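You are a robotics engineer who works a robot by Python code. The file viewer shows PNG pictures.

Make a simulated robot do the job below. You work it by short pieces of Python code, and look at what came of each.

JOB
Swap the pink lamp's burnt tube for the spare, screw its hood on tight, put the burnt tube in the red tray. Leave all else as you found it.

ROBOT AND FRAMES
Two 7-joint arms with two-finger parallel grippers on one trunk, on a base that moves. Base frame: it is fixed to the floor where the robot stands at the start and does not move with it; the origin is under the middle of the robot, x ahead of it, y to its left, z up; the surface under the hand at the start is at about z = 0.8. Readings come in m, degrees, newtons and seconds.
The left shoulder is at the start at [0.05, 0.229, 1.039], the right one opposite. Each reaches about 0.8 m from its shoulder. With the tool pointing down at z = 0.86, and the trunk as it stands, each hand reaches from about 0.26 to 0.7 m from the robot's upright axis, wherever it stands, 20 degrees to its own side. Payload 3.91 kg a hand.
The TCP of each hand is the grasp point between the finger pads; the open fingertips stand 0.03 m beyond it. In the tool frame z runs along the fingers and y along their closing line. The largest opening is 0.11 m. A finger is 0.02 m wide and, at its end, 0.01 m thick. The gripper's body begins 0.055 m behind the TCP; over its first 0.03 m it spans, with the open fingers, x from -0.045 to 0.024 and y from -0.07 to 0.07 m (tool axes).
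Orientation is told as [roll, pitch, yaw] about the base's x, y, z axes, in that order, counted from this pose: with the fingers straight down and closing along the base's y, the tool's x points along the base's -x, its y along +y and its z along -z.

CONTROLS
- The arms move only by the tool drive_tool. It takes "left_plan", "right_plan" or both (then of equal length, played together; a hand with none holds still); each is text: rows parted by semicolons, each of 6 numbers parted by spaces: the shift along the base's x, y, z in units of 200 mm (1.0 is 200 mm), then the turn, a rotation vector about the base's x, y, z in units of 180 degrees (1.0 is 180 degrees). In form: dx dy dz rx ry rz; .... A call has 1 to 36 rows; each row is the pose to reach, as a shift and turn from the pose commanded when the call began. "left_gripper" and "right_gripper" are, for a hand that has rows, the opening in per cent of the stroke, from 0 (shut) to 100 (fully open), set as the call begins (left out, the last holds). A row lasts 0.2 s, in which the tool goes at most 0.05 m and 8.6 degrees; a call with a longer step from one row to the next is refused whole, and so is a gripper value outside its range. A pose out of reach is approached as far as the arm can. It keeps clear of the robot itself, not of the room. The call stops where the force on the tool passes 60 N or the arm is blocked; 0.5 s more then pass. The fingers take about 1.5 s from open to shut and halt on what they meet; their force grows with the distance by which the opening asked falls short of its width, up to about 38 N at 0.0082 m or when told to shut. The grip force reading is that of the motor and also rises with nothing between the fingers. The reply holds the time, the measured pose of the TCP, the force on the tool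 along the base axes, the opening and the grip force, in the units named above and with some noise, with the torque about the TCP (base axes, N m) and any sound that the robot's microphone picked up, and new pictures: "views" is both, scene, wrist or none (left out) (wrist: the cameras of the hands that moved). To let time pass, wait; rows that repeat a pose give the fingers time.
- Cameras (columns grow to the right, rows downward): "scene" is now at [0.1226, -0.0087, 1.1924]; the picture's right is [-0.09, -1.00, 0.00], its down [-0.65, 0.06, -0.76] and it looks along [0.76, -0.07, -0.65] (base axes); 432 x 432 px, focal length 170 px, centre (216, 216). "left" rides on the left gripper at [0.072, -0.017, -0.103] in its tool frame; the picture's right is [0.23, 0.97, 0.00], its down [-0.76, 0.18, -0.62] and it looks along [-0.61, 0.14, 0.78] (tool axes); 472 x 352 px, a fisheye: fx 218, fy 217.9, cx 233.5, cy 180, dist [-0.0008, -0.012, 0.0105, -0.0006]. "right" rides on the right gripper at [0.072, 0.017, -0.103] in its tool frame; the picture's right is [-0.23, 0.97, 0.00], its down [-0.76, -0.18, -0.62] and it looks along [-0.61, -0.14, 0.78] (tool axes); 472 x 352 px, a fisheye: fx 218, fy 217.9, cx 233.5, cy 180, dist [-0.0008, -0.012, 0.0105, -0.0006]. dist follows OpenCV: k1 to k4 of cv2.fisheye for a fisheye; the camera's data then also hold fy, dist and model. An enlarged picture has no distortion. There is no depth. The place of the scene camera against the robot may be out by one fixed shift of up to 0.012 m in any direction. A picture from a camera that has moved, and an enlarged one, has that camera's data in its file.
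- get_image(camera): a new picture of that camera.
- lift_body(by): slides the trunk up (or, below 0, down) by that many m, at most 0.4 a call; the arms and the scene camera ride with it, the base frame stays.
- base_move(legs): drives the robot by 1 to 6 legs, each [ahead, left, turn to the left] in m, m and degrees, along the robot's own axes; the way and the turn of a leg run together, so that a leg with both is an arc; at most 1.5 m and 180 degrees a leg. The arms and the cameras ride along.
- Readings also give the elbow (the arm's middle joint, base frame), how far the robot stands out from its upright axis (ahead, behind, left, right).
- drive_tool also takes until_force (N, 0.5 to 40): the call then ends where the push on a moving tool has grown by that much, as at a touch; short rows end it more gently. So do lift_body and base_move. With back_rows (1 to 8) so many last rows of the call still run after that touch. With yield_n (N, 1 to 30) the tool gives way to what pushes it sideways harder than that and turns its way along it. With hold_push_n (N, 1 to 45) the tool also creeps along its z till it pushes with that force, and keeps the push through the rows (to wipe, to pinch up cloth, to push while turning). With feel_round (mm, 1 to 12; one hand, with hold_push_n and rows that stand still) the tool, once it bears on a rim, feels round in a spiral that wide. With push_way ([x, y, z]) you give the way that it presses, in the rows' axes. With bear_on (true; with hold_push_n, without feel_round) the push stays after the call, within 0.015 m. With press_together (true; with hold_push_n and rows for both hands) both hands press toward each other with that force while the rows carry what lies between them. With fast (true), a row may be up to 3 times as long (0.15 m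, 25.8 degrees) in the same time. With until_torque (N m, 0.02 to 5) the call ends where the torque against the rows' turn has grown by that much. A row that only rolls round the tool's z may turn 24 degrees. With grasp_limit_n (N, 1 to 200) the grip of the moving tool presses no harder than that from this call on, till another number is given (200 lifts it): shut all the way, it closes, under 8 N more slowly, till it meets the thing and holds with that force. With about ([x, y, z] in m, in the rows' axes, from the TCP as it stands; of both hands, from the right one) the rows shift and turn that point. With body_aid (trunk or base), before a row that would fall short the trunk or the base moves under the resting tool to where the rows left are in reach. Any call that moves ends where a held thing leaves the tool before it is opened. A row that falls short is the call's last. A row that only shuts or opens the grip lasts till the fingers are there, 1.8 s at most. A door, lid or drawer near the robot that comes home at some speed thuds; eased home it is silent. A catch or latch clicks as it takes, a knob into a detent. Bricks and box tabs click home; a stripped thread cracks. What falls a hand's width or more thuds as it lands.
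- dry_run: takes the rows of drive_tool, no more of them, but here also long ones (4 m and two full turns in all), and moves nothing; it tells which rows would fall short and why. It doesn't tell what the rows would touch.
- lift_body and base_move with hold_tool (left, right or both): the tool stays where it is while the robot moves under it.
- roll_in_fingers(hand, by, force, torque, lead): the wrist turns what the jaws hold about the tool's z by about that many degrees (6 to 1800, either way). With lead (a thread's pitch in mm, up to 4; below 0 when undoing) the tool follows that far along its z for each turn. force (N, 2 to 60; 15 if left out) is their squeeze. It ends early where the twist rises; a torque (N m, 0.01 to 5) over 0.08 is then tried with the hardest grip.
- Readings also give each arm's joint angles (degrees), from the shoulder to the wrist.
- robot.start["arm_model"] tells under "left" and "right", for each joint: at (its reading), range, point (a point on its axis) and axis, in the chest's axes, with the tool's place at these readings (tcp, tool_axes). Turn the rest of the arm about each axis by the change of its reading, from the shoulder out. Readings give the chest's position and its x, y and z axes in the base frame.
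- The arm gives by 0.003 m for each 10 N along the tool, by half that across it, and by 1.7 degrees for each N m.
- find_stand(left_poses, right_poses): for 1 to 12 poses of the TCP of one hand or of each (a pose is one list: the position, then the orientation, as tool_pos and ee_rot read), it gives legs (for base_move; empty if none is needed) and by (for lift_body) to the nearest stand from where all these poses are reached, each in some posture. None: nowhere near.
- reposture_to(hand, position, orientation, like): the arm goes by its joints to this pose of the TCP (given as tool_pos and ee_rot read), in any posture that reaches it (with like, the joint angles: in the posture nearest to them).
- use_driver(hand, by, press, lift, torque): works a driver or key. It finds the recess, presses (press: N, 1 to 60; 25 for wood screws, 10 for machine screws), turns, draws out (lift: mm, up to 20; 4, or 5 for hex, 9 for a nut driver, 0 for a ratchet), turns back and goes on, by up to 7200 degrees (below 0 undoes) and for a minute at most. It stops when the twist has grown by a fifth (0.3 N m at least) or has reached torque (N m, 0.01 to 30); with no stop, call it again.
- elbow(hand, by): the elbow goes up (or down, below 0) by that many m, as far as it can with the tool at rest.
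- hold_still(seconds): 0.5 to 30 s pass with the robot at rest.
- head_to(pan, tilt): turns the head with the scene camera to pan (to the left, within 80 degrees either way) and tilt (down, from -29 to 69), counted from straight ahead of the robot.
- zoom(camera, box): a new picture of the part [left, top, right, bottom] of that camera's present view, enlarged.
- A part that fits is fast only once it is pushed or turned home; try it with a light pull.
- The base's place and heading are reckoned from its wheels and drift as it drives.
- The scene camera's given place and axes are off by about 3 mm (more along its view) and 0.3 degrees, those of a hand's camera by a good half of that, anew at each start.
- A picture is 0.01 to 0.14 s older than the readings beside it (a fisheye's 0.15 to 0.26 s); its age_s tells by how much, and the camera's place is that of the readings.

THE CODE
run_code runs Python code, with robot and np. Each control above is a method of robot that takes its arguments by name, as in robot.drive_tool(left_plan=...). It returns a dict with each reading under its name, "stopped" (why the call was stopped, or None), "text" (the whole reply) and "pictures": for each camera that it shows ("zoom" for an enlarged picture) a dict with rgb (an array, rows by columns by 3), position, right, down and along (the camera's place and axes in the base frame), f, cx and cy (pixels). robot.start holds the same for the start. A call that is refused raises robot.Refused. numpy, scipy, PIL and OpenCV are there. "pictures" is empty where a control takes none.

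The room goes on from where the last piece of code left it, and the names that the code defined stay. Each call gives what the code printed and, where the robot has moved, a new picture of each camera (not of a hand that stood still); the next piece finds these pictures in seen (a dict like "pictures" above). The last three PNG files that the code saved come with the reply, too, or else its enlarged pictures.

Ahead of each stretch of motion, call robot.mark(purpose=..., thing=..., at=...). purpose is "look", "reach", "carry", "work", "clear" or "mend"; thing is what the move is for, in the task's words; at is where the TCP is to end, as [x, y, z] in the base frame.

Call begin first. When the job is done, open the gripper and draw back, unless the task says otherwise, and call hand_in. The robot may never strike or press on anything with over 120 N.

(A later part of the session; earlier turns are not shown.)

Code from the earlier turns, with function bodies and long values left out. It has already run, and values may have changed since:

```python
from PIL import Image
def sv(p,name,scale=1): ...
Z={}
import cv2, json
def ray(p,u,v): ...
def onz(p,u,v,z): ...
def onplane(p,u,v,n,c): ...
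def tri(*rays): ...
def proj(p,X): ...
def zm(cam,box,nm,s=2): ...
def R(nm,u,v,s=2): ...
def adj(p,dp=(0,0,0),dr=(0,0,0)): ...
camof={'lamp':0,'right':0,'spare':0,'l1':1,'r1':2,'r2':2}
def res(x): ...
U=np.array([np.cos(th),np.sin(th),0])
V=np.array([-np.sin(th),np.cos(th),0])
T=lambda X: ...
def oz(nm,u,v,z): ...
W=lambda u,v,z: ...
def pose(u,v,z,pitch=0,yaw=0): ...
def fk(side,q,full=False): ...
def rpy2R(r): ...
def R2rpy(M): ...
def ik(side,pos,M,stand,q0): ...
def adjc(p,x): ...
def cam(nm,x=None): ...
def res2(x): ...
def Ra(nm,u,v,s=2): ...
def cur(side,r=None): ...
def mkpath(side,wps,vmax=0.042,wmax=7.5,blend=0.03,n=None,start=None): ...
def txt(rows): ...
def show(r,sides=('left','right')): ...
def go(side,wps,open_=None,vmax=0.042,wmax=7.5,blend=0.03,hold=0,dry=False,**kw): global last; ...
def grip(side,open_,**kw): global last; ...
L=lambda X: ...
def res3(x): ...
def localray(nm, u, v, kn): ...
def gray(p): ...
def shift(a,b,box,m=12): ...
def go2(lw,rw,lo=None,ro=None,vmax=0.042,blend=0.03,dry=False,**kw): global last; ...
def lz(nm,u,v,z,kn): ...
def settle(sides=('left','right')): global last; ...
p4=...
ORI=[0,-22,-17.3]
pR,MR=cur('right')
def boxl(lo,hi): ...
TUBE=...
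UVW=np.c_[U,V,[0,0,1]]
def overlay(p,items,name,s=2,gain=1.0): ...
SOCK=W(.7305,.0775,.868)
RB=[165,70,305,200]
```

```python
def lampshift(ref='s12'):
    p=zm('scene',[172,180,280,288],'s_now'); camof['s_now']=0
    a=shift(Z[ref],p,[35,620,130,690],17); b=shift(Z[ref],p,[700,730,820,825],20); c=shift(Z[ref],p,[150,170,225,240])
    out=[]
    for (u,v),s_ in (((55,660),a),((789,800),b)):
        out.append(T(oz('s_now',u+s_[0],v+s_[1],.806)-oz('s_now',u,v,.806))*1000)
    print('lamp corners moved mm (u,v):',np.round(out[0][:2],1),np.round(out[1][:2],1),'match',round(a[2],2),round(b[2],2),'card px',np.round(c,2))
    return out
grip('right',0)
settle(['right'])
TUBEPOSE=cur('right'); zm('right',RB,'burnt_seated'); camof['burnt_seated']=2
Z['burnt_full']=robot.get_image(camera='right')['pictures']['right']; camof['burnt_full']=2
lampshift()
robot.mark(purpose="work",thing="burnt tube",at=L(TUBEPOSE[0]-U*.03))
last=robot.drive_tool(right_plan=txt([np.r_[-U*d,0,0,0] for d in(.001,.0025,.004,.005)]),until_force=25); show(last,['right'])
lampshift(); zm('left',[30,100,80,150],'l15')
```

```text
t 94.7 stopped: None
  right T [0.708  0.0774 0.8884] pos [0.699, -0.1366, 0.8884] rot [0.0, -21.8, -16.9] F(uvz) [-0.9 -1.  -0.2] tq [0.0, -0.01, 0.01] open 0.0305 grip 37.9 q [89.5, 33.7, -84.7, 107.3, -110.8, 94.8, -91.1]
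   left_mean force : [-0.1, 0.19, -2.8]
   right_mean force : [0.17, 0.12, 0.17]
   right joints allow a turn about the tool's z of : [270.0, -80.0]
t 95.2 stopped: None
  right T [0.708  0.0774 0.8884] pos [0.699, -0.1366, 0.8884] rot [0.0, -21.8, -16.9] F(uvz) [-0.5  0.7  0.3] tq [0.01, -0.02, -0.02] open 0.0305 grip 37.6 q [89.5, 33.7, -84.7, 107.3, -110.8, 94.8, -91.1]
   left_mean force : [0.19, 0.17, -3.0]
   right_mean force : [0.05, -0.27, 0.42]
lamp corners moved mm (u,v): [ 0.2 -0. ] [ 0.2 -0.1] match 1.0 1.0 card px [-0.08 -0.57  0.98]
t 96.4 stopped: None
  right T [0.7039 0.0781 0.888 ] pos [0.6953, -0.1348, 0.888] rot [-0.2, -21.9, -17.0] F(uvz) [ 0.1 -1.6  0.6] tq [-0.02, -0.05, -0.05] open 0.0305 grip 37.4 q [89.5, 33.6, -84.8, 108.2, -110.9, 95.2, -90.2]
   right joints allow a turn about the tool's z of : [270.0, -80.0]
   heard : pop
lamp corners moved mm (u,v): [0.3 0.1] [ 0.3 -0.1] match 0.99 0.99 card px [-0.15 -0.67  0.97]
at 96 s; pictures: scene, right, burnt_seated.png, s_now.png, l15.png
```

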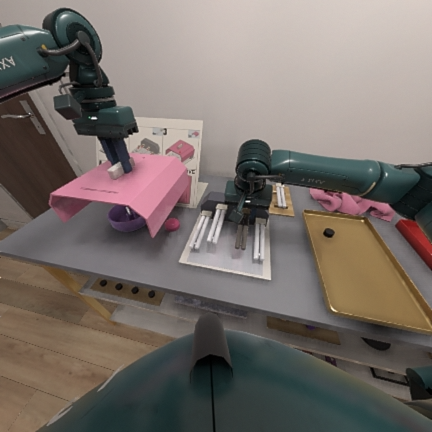

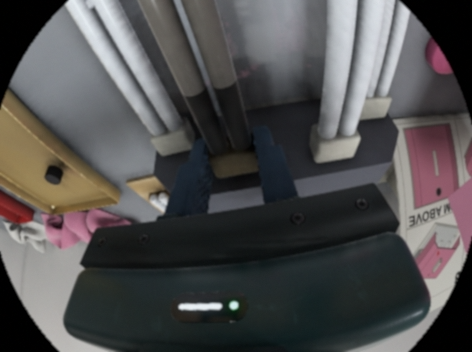

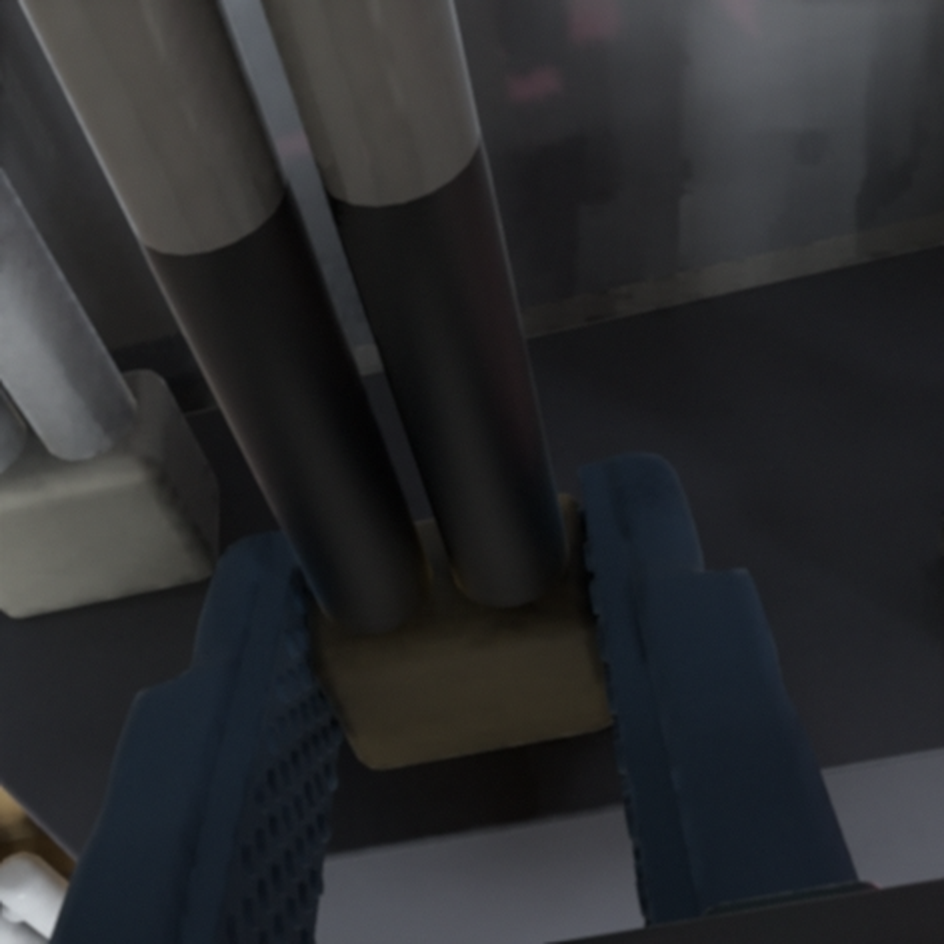

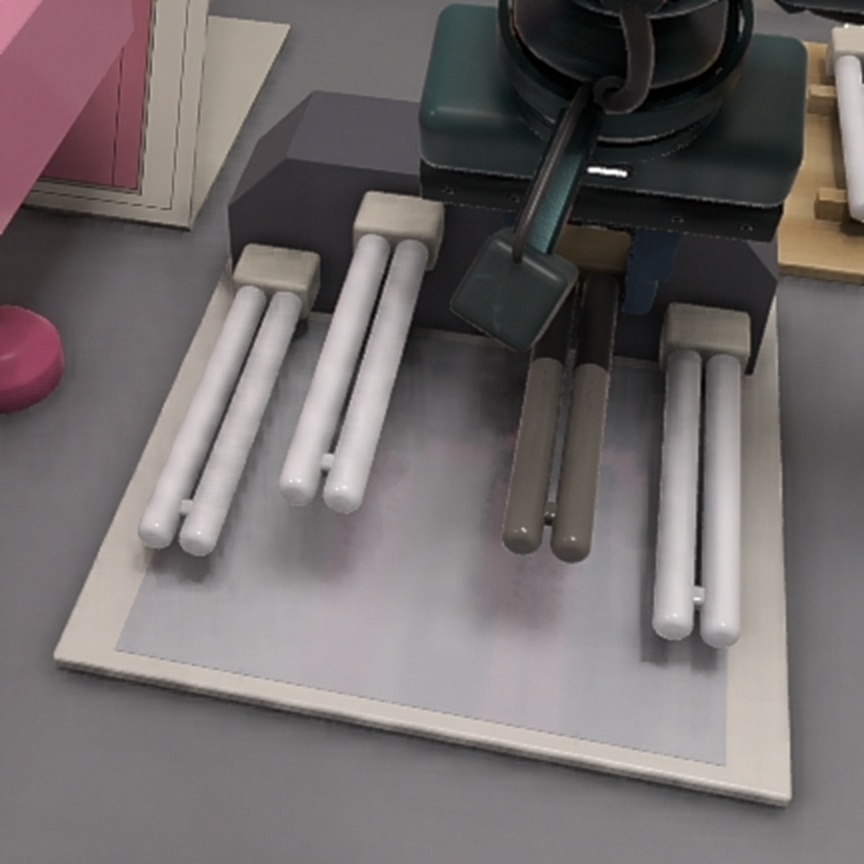

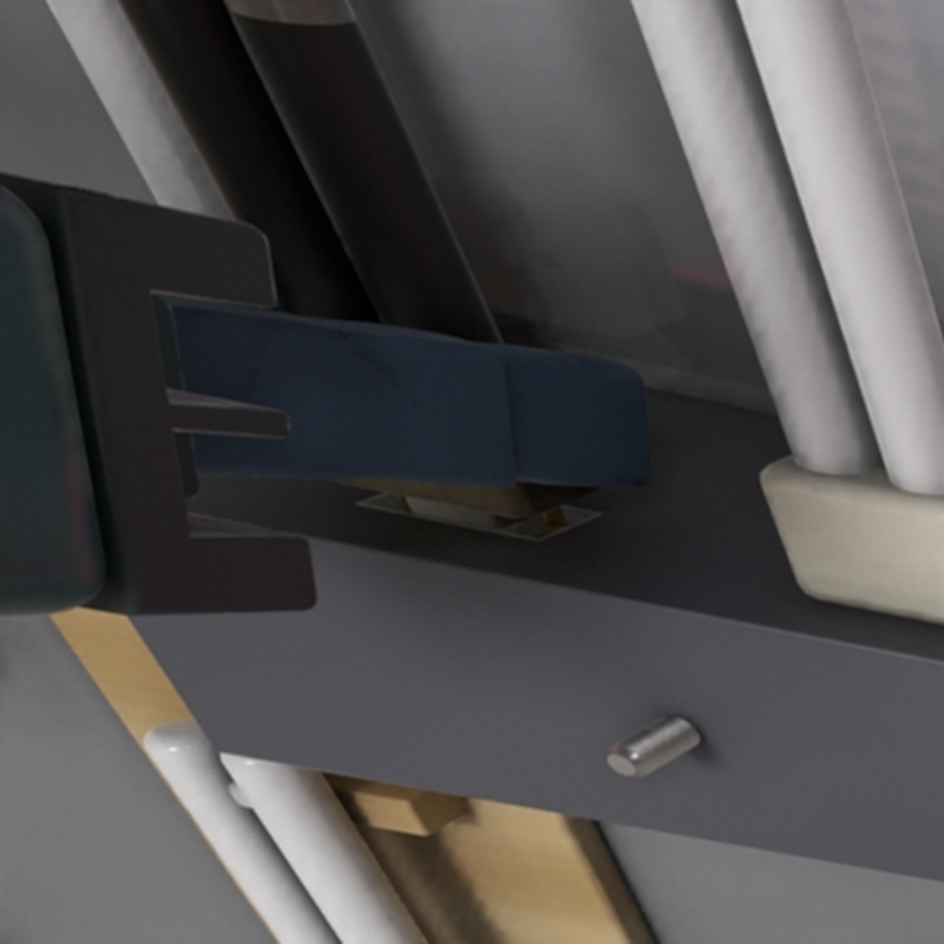

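```python
last=robot.drive_tool(right_plan=txt([np.r_[-U*d,0,0,0] for d in(.003,.008,.013,.017,.019)])); show(last,['right'])
settle(['right']); TUBEOUT=cur('right'); lampshift()
zm('left',[30,100,80,150],'l_out');zm('right',RB,'r_out');zm('scene',[215,195,275,255],'s_out');camof.update(l_out=1,r_out=2,s_out=0)
sv(np.clip(Z['r_out']['rgb']*2.0,0,255),'r_out.png',2)
```

```text
t 97.6 stopped: None
  right T [0.6834 0.0788 0.8852] pos [0.6759, -0.128, 0.8852] rot [0.1, -22.0, -17.0] F(uvz) [ 0.9 -0.2 -0.6] tq [0.01, -0.01, 0.05] open 0.0305 grip 37.8 q [89.4, 33.6, -84.7, 112.0, -110.5, 96.5, -86.7]
   right joints allow a turn about the tool's z of : [270.0, -90.0]
t 98.1 stopped: None
  right T [0.6835 0.0788 0.8851] pos [0.676, -0.128, 0.8851] rot [0.1, -22.0, -17.0] F(uvz) [0.  0.6 1. ] tq [0.0, -0.05, -0.01] open 0.0305 grip 38.7 q [89.4, 33.6, -84.7, 111.9, -110.5, 96.5, -86.7]
   left_mean force : [-0.01, -0.37, -3.36]
   right_mean force : [-0.52, 0.1, 0.02]
lamp corners moved mm (u,v): [0.2 0. ] [ 0.2 -0.1] match 1.0 1.0 card px [-0.1  -0.57  0.98]
at 98 s; pictures: scene, right, l_out.png, s_out.png, r_out.png
```

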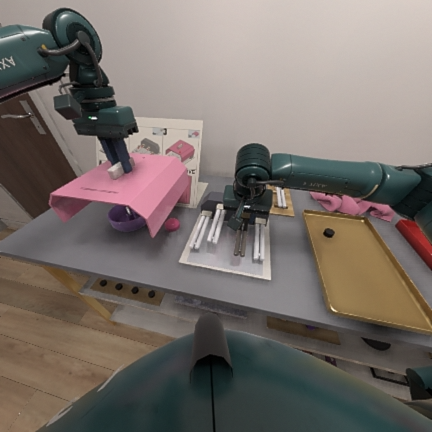

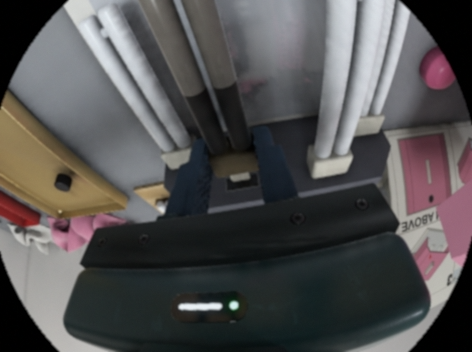

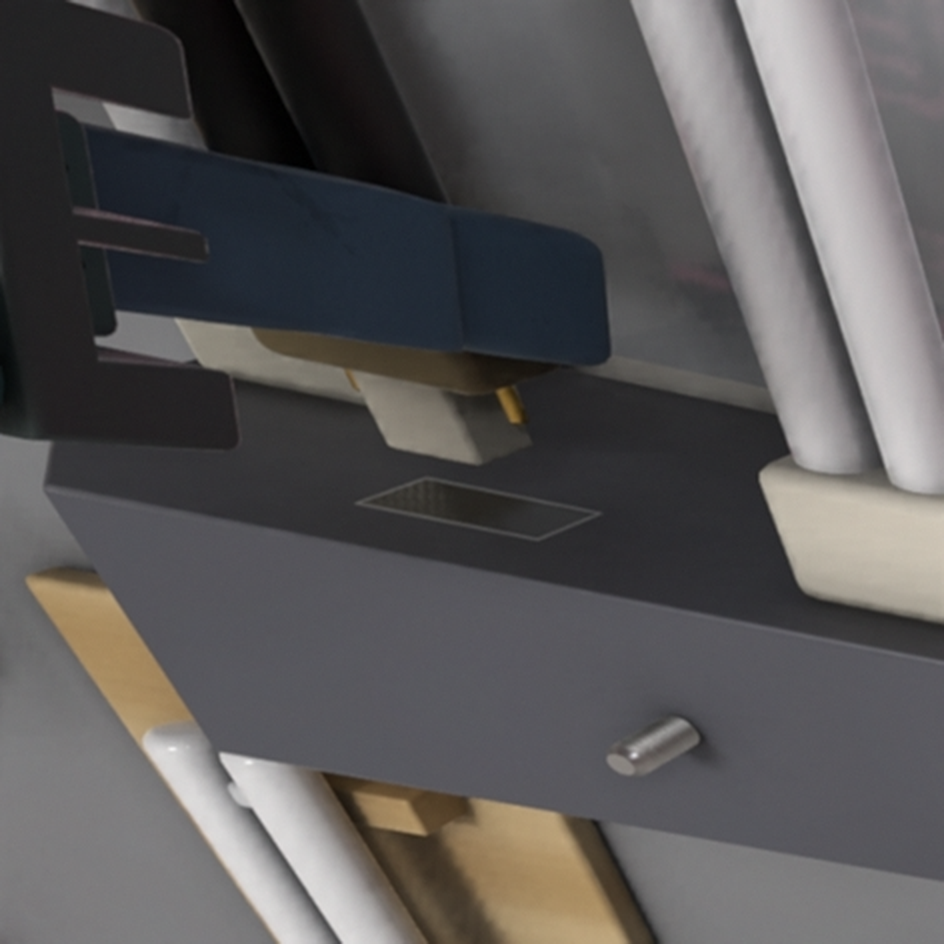

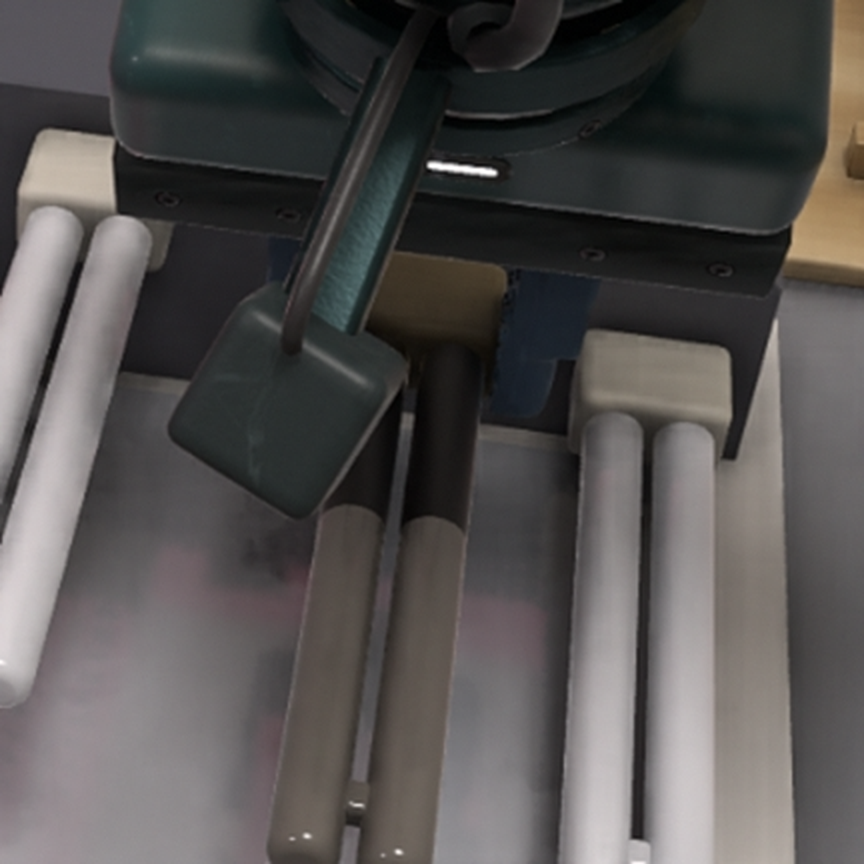

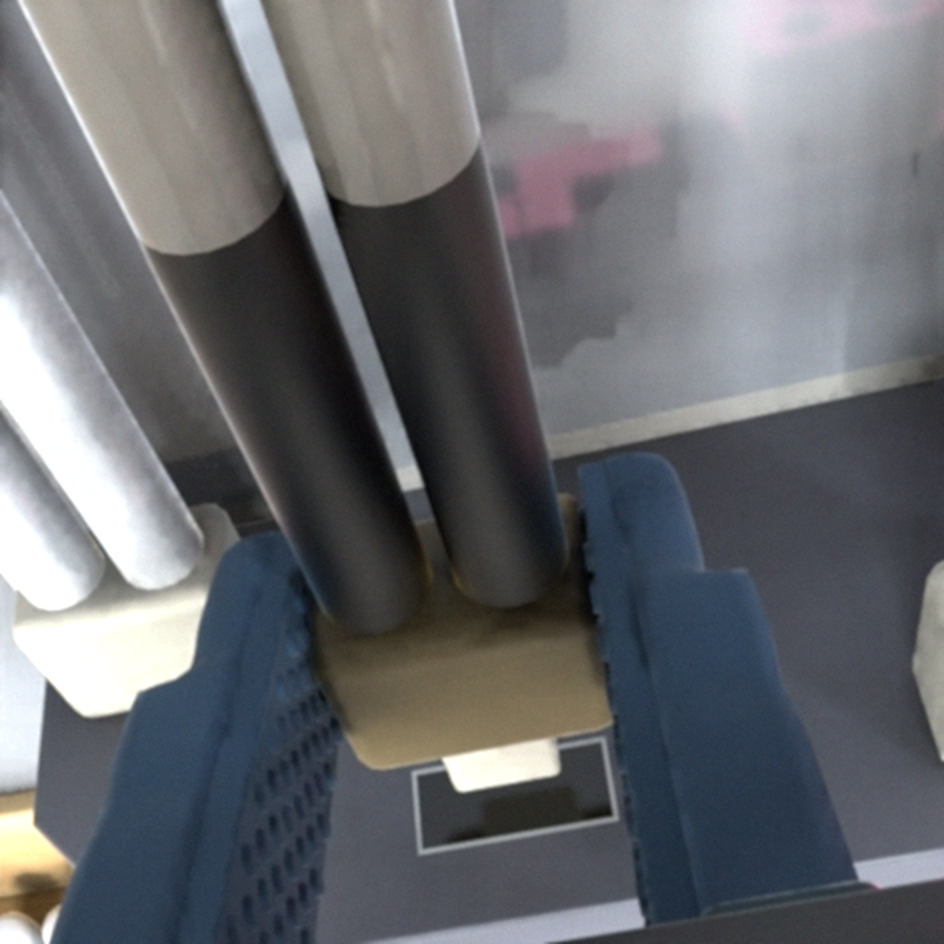

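```python
for a in [('red FR',[('right',793,487),('r2',135,520)]),('red FL',[('right',595,467),('r2',325,527)])]:
    print(a[0],T(tri(*[Ra(*b) for b in a[1]])[0]))
for a in [('right',465,297,.828),('right',618,311,.828)]: print(T(oz(*a)))
p0=cur('right')[0]
for dy in (0,-6,-10,-14):
    o=[0,-22,-17.3+dy]
    print(dy,end=' '); go('right',[(p0+W(-.004,0,.055),None),(W(.73,-.2,.945),[0,-22,-17.3+dy/2]),(W(.78,-.465,.90),o),(W(.78,-.465,.833),o)],dry=True)
```

```text
red FR [ 0.6352 -0.5246  0.8235]
red FL [ 0.6347 -0.4206  0.821 ]
[ 0.8306 -0.4143  0.828 ]
[ 0.8313 -0.5191  0.828 ]
0 18 right hand would fall short: row 16, 17, 18 (row 16: joint 7 at its end (1 is at the shoulder); short by 0.037 m and 0.0 degrees; another posture of the arm reaches the last pose; with body_aid the robot looks for a place from which the rows are in reach)
-6 18 every row is in reach
-10 18 every row is in reach
-14 18 every row is in reach
at 98 s; pictures: scene
```

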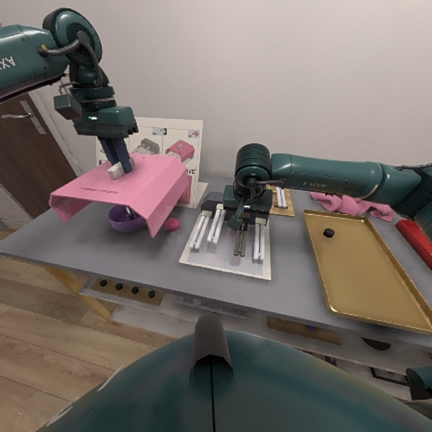

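```python
o=[0,-22,-27.3]
robot.mark(purpose="carry",thing="burnt tube",at=L(W(.782,-.476,.833)))
go('right',[(p0+W(-.004,0,.055),None),(W(.715,-.2,.94),[0,-22,-22]),(W(.782,-.476,.92),o),(W(.782,-.476,.875),o)],blend=0.025)
settle(['right'])
zm('right',[110,0,370,230],'r14');camof['r14']=2
```

```text
t 101.9 stopped: None
  right T [ 0.7818 -0.478   0.8783] pos [0.6043, -0.6889, 0.8783] rot [-0.2, -21.9, -27.6] F(uvz) [0.5 0.4 0.8] tq [-0.04, 0.02, -0.02] open 0.0305 grip 38.0 q [78.1, 93.8, -76.1, 77.6, -94.3, 70.7, -167.8]
   right joints allow a turn about the tool's z of : [340.0, 0.0]
t 102.4 stopped: None
  right T [ 0.7819 -0.4781  0.8781] pos [0.6043, -0.689, 0.8781] rot [-0.1, -21.9, -27.6] F(uvz) [ 0.3  0.3 -0.3] tq [-0.01, 0.0, 0.04] open 0.0305 grip 37.8 q [78.1, 93.8, -76.1, 77.5, -94.3, 70.7, -167.9]
   left_mean force : [0.09, 0.05, -3.14]
   right_mean force : [0.35, 0.37, -0.21]
at 102 s; pictures: scene, right, r14.png
```

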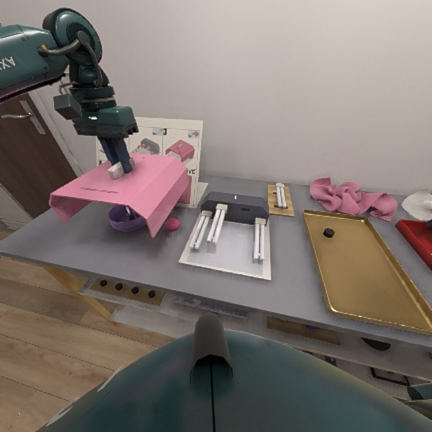

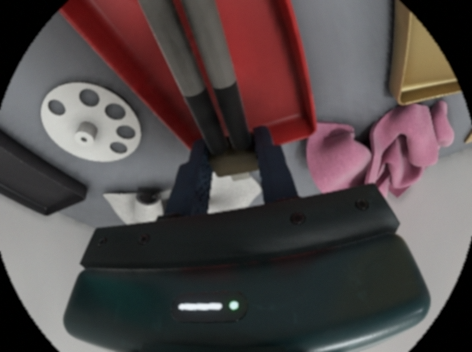

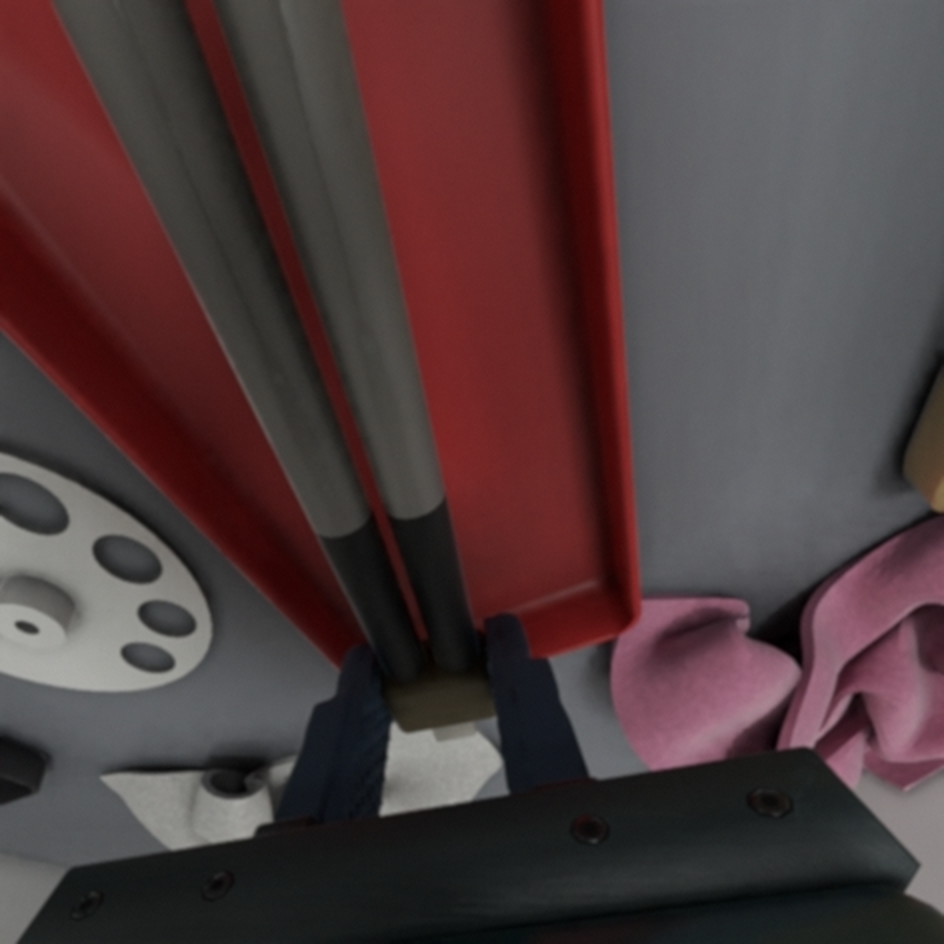

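```python
print(T(tri(Ra('r14',638,624),Ra('right',465,297))[0]))
for uv in [(638,624),(603,0),(0,330),(338,666),(532,659)]: print(uv,T(oz('r14',*uv,.823)))
print('floor corner',T(oz('r14',603,582,.802)))
# tube in tool frame
TT_o=TUBEPOSE[1].T@(SOCK-TUBEPOSE[0]); TT_M=TUBEPOSE[1].T@UVW
pR,MR=cur('right')
for x in(.016,-.012,-.15): print(x,T(pR+MR@(TT_o+TT_M@np.array([x,0,0]))))
for o_ in ([0,-23.5,-29],[0,-23.5,-31]):
    go('right',[(W(.782,-.472,.83),o_)],dry=True,vmax=.01)
zm('left',[30,100,80,150],'l_sock');zm('scene',[222,192,278,248],'s_sock');zm('right',[60,0,330,100],'r15');camof.update(l_sock=1,s_sock=0,r15=2)
```

```text
[ 0.8335 -0.4156  0.8275]
(638, 624) [ 0.8408 -0.4142  0.823 ]
(603, 0) [ 0.6994 -0.4127  0.823 ]
(0, 330) [ 0.6905 -0.5266  0.823 ]
(338, 666) [ 0.8088 -0.5253  0.823 ]
(532, 659) [ 0.8418 -0.4554  0.823 ]
floor corner [ 0.8356 -0.4214  0.802 ]
0.016 [ 0.8197 -0.4853  0.8578]
-0.012 [ 0.7922 -0.4801  0.8577]
-0.15 [ 0.6566 -0.4544  0.8575]
7 every row is in reach
7 every row is in reach
at 102 s; pictures: scene, l_sock.png, s_sock.png, r15.png
```

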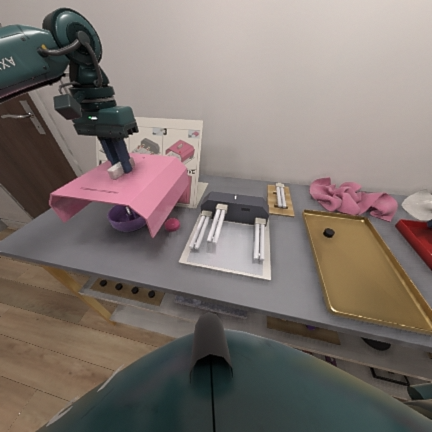

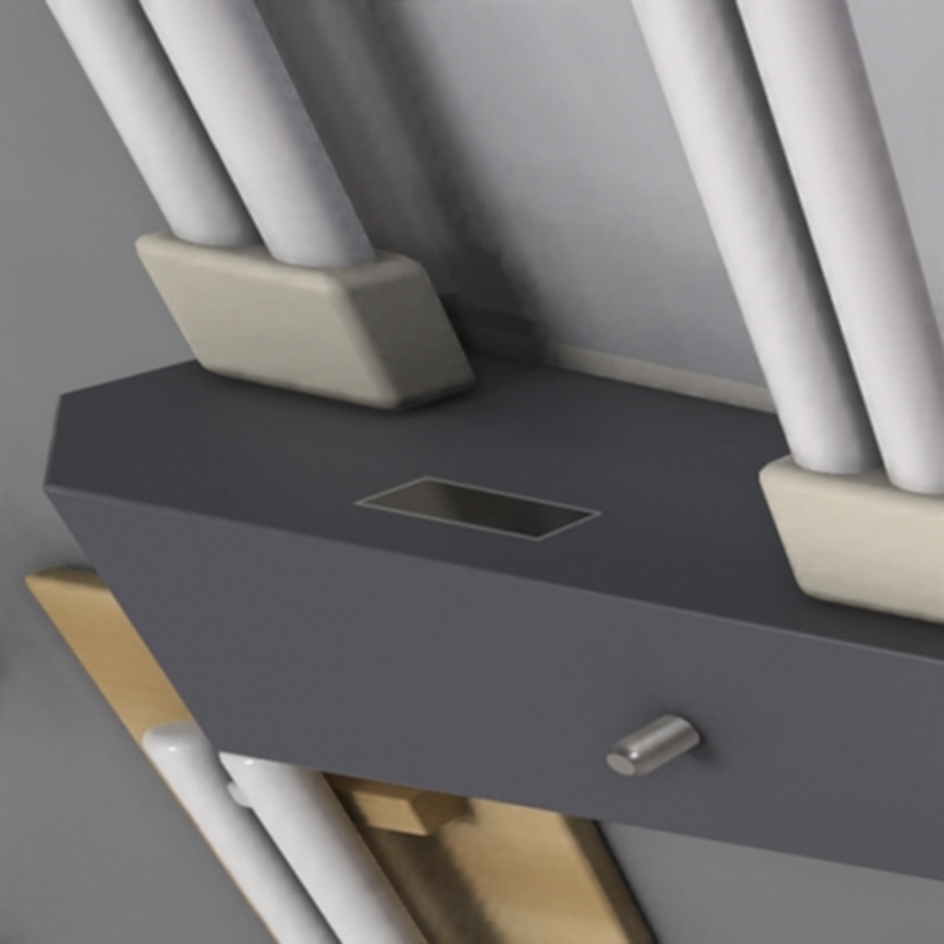

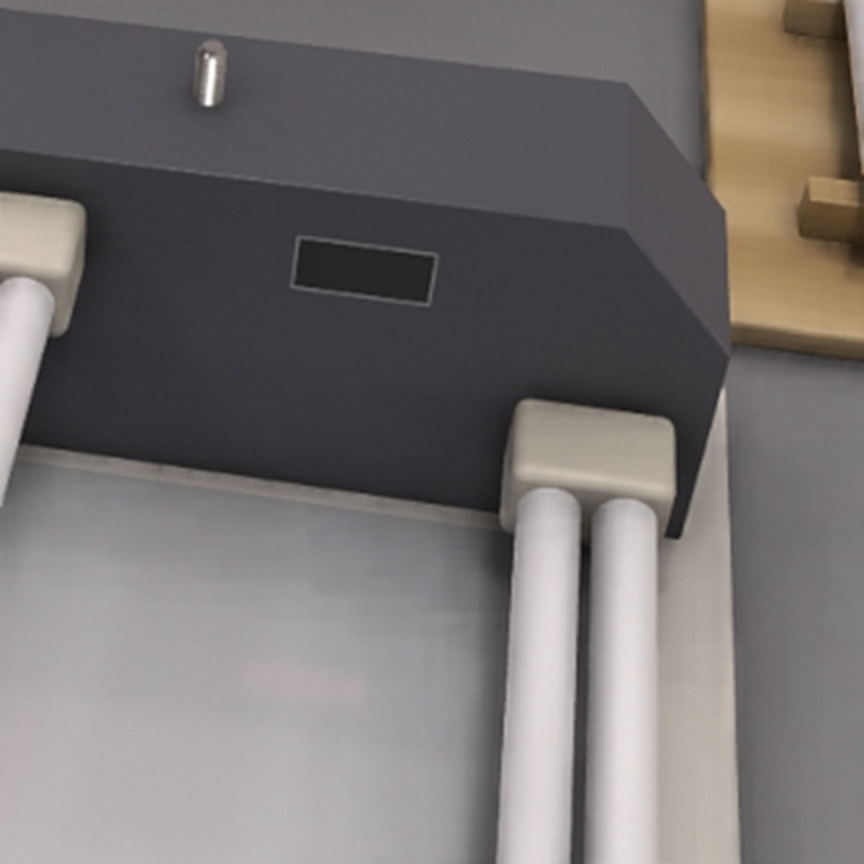

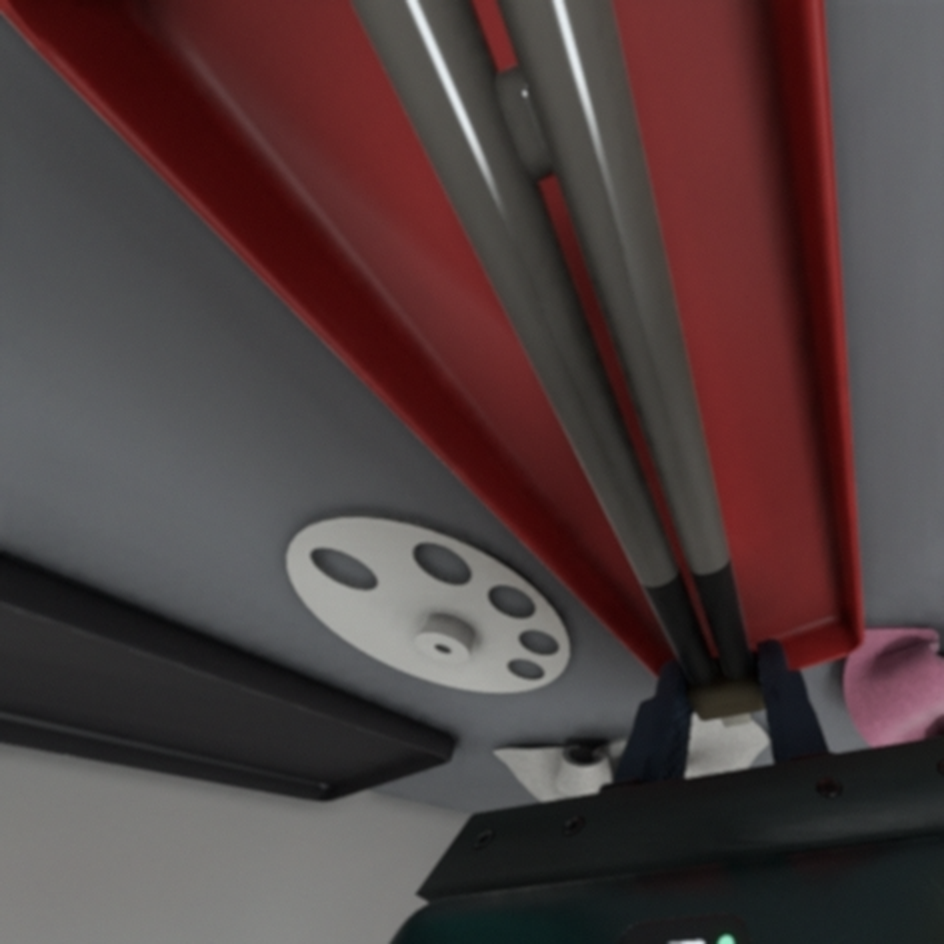

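```python
go('right',[(W(.781,-.473,.845),[0,-23.5,-30.5])],vmax=.018)
last=robot.drive_tool(right_plan=txt([[0,0,-d,0,0,0] for d in np.arange(.002,.0161,.002)]),until_force=3); show(last,['right'])
```

```text
t 103.3 stopped: None
  right T [ 0.7825 -0.4719  0.844 ] pos [0.6068, -0.6833, 0.844] rot [-0.1, -23.5, -30.5] F(uvz) [-0.2 -0.5 -0.7] tq [0.0, -0.02, 0.0] open 0.0305 grip 37.4 q [74.4, 94.6, -79.5, 80.5, -95.4, 62.8, -161.4]
   right joints allow a turn about the tool's z of : [330.0, -10.0]
t 105.2 stopped: stopped in row 7 (right hand): the force on the tool changed by as much as was asked; the commanded pose now lies on the row's line, as far along as the tool got
  right T [ 0.7818 -0.4706  0.8355] pos [0.6065, -0.6818, 0.8355] rot [-0.1, -23.4, -30.6] F(uvz) [ 0.6 -0.5  0.6] tq [-0.01, -0.01, 0.0] open 0.0305 grip 38.1 q [73.4, 94.4, -80.2, 80.4, -95.1, 61.3, -161.1]
   right joints allow a turn about the tool's z of : [330.0, -10.0]
   stopped in row 7 (right hand) : the force on the tool changed by as much as was asked; the commanded pose now lies on the row's line, as far along as the tool got
at 105 s; pictures: scene, right
```

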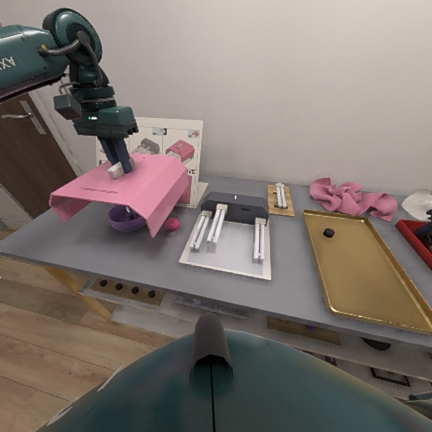

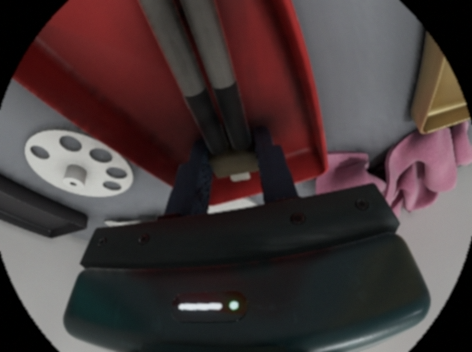

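```python
p5={'cap BL':[('s14',319,171),('l_spare',590,756)],'cap BR':[('s14',495,186),('l_spare',441,735)],'cap FR':[('s14',505,253),('l_spare',400,660)],'key BL':[('s14',361,152),('l_spare',583,784)],'key BR':[('s14',435,158),('l_spare',520,776)],
'bridge':[('s14',458,642),('r11',404,392)],'tipL':[('s14',409,686),('r11',470,295)],'tipR':[('s14',508,696),('r11',347,322)]}
for k,l in p5.items():
    x,e=tri(*[Ra(*a) for a in l]); print(k,T(x),np.round(np.array(e)*1000,1))
robot.mark(purpose="clear",thing="burnt tube",at=L(W(.782,-.47,.91)))
grip('right',0.046)
p0=cur('right')[0]
robot.mark(purpose="reach",thing="spare tube",at=L(W(.9565,-.048,.8424)))
wp=[(p0+[0,0,.085],None),(W(.86,-.22,.94),[0,-22,-21]),(W(.955,-.048,.92),ORI),(W(.955,-.048,.882),ORI)]
go('right',wp,dry=True)
go('right',wp,open_=0.05); settle(['right'])
zm('right',[150,20,310,190],'r16');zm('scene',[255,160,315,220],'s17');camof.update(r16=2,s17=0)
```

```text
cap BL [ 0.9773 -0.0326  0.8338] [0.8 0.8]
cap BR [ 0.9784 -0.0639  0.8336] [0.7 0.7]
cap FR [ 0.9564 -0.0642  0.8327] [0.9 0.9]
key BL [ 0.9917 -0.0415  0.8304] [0.6 0.6]
key BR [ 0.9922 -0.0549  0.8305] [0.6 0.6]
bridge [ 0.843  -0.0493  0.8258] [0.1 0.1]
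tipL [ 0.8313 -0.0416  0.8236] [0.6 0.6]
tipR [ 0.8311 -0.0565  0.8239] [0.8 0.8]
t 105.7 stopped: None
  right T [ 0.7814 -0.4716  0.8358] pos [0.6058, -0.6826, 0.8358] rot [-0.1, -23.4, -30.5] F(uvz) [ 0.  -0.1  0.2] tq [0.02, 0.02, 0.0] open 0.0457 grip 0.1 q [73.4, 94.6, -80.2, 80.6, -95.1, 61.3, -161.0]
   left_mean force : [-0.01, 0.18, -3.17]
   right_mean force : [-0.52, 0.03, 0.57]
   right joints allow a turn about the tool's z of : [330.0, -10.0]
15 every row is in reach
t 109.2 stopped: None
  right T [ 0.9551 -0.0481  0.8801] pos [0.8976, -0.3299, 0.8801] rot [0.2, -22.2, -17.4] F(uvz) [ 0.3  0.3 -0.1] tq [0.0, -0.03, 0.0] open 0.0499 grip 0.1 q [85.5, 29.9, -74.3, 48.5, -114.5, 79.0, -145.0]
   right joints allow a turn about the tool's z of : [330.0, -20.0]
t 109.7 stopped: None
  right T [ 0.955  -0.0482  0.8803] pos [0.8975, -0.33, 0.8803] rot [0.2, -22.2, -17.4] F(uvz) [ 0.   0.3 -0.2] tq [-0.01, -0.03, -0.01] open 0.0499 grip 0.1 q [85.5, 30.0, -74.2, 48.5, -114.4, 79.0, -145.0]
   left_mean force : [0.08, 0.0, -2.92]
   right_mean force : [0.35, 0.07, -0.1]
at 110 s; pictures: scene, right, r16.png, s17.png
```

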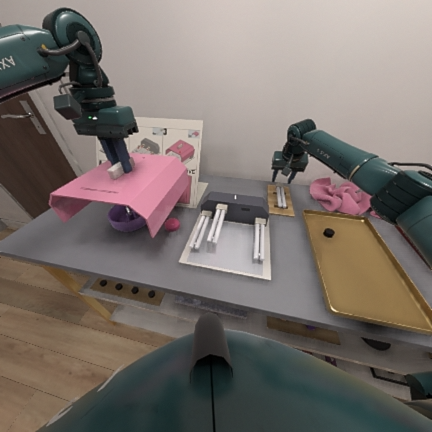

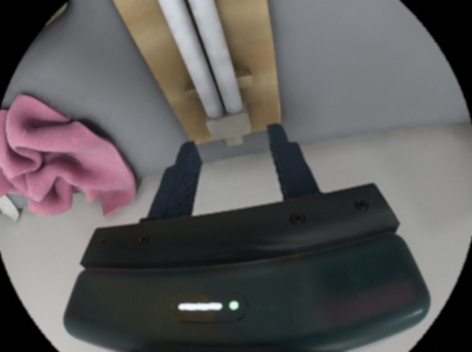

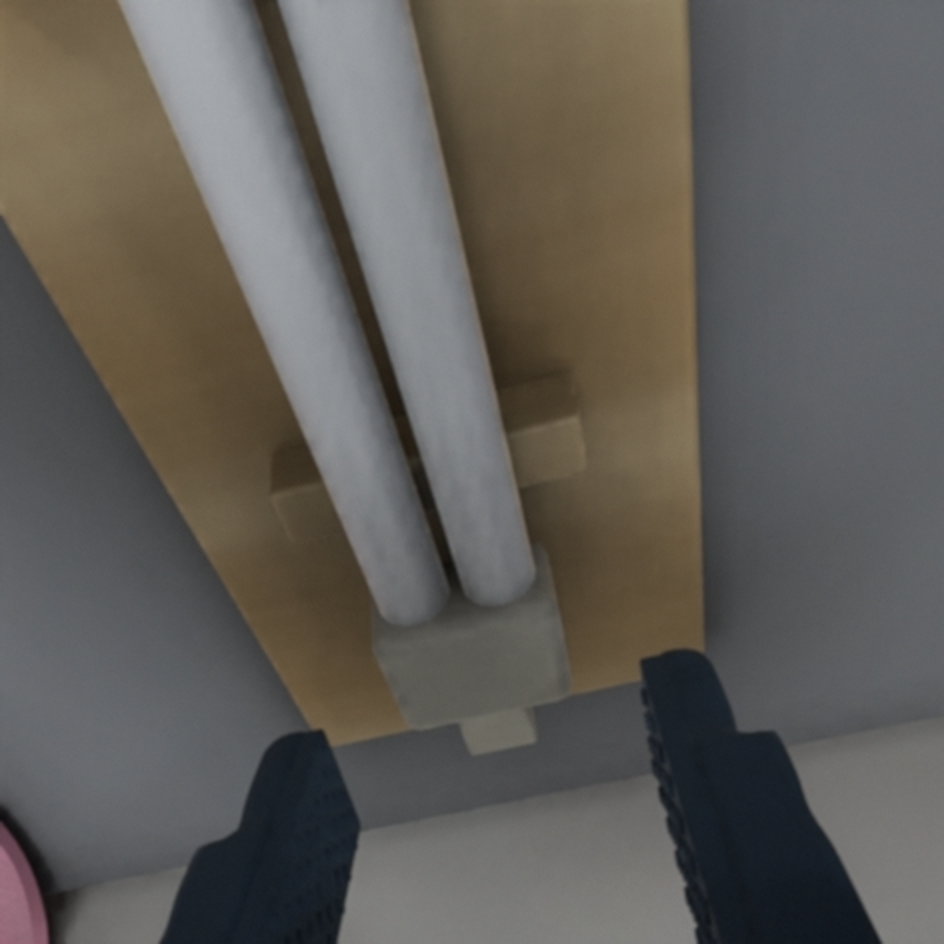

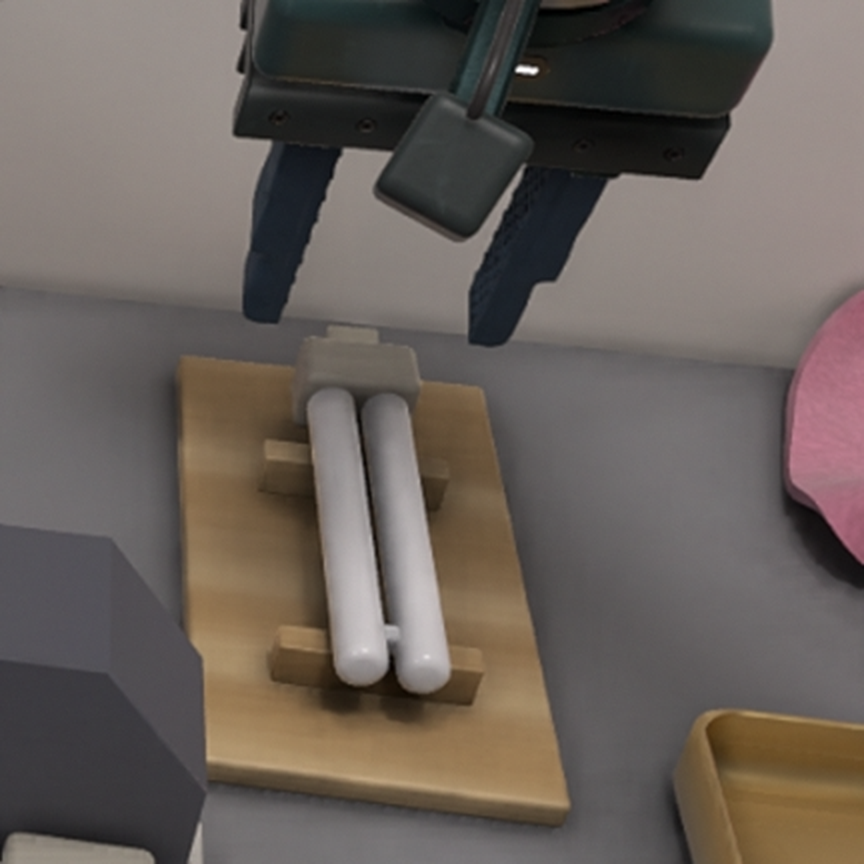

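```python
for dz in(-.0425,-.0435,-.0445):
    print(dz,[np.round(T(oz('r16',*b,.877+dz)-oz('r12',*a,.877))[:2],4) for a,b in [((419,713),(411,731)),((574,678),(570,696)),((381,632),(373,648))]],
      [np.round(T(oz('r16',*b,.868+dz)-oz('r12',*a,.868))[1],4) for a,b in [((150,0),(118,0)),((422,0),(409,0))]])
print(T(TUBEPOSE[0]),R2rpy(TUBEPOSE[1]))
print('board',T(tri(Ra('r16',330,746),Ra('s17',484,389))[0]),T(tri(Ra('r16',585,470),Ra('s17',267,439),Ra('l_spare',630,609))[0]))
pR,MR=cur('right')
for nm in('s17',): print([(sx,sg,np.round(proj(cam(nm),pR+MR@np.array([sx*.0094,sg*0.0255,0.03]))*2)) for sg in(-1,1) for sx in (1,-1)])
```

```text
-0.0425 [array([ 0.2474, -0.1284]), array([ 0.2474, -0.1288]), array([ 0.2473, -0.128 ])] [np.float64(-0.1292), np.float64(-0.1291)]
-0.0435 [array([ 0.2485, -0.1287]), array([ 0.2485, -0.1288]), array([ 0.2482, -0.1283])] [np.float64(-0.1295), np.float64(-0.1292)]
-0.0445 [array([ 0.2497, -0.129 ]), array([ 0.2497, -0.1288]), array([ 0.2492, -0.1286])] [np.float64(-0.1298), np.float64(-0.1292)]
[0.708  0.0774 0.8884] [  0.  -21.8 -16.9]
board [ 1.0138 -0.0954  0.8018] [ 0.9456 -0.0259  0.8168]
[(1, -1, array([472., 337.])), (-1, -1, array([473., 284.])), (1, 1, array([283., 317.])), (-1, 1, array([286., 265.]))]
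at 110 s; pictures: none, as the robot has not moved
```

```python
tg=W(.9557,-.0512,.845)
robot.mark(purpose="reach",thing="spare tube",at=L(tg))
go('right',[(tg,[0.05,-21.9,-16.9])],vmax=.016,open_=0.046); settle(['right'])
zm('right',RB,'r17');camof['r17']=2
a=np.clip(Z['r13']['rgb']*1.8,0,255);b=np.clip(Z['r17']['rgb']*1.3,0,255)
sv((a+b)/2,'blend.png',2)
```

```text
t 110.8 stopped: None
  right T [ 0.9559 -0.0503  0.8444] pos [0.8977, -0.3323, 0.8444] rot [0.1, -21.7, -16.8] F(uvz) [ 0.5 -0.  -0.3] tq [0.03, -0.06, 0.01] open 0.0458 grip 0.0 q [82.5, 29.5, -74.9, 47.0, -114.6, 75.6, -145.8]
   right joints allow a turn about the tool's z of : [330.0, -20.0]
t 111.3 stopped: None
  right T [ 0.9559 -0.0502  0.8447] pos [0.8977, -0.3322, 0.8447] rot [0.1, -21.7, -16.8] F(uvz) [-0.5  0.6  0.6] tq [-0.01, 0.01, -0.01] open 0.0458 grip 0.0 q [82.5, 29.5, -74.9, 47.0, -114.5, 75.6, -145.8]
   left_mean force : [0.06, 0.3, -2.87]
   right_mean force : [-0.1, 0.28, 0.07]
at 111 s; pictures: scene, right, r17.png, blend.png
```

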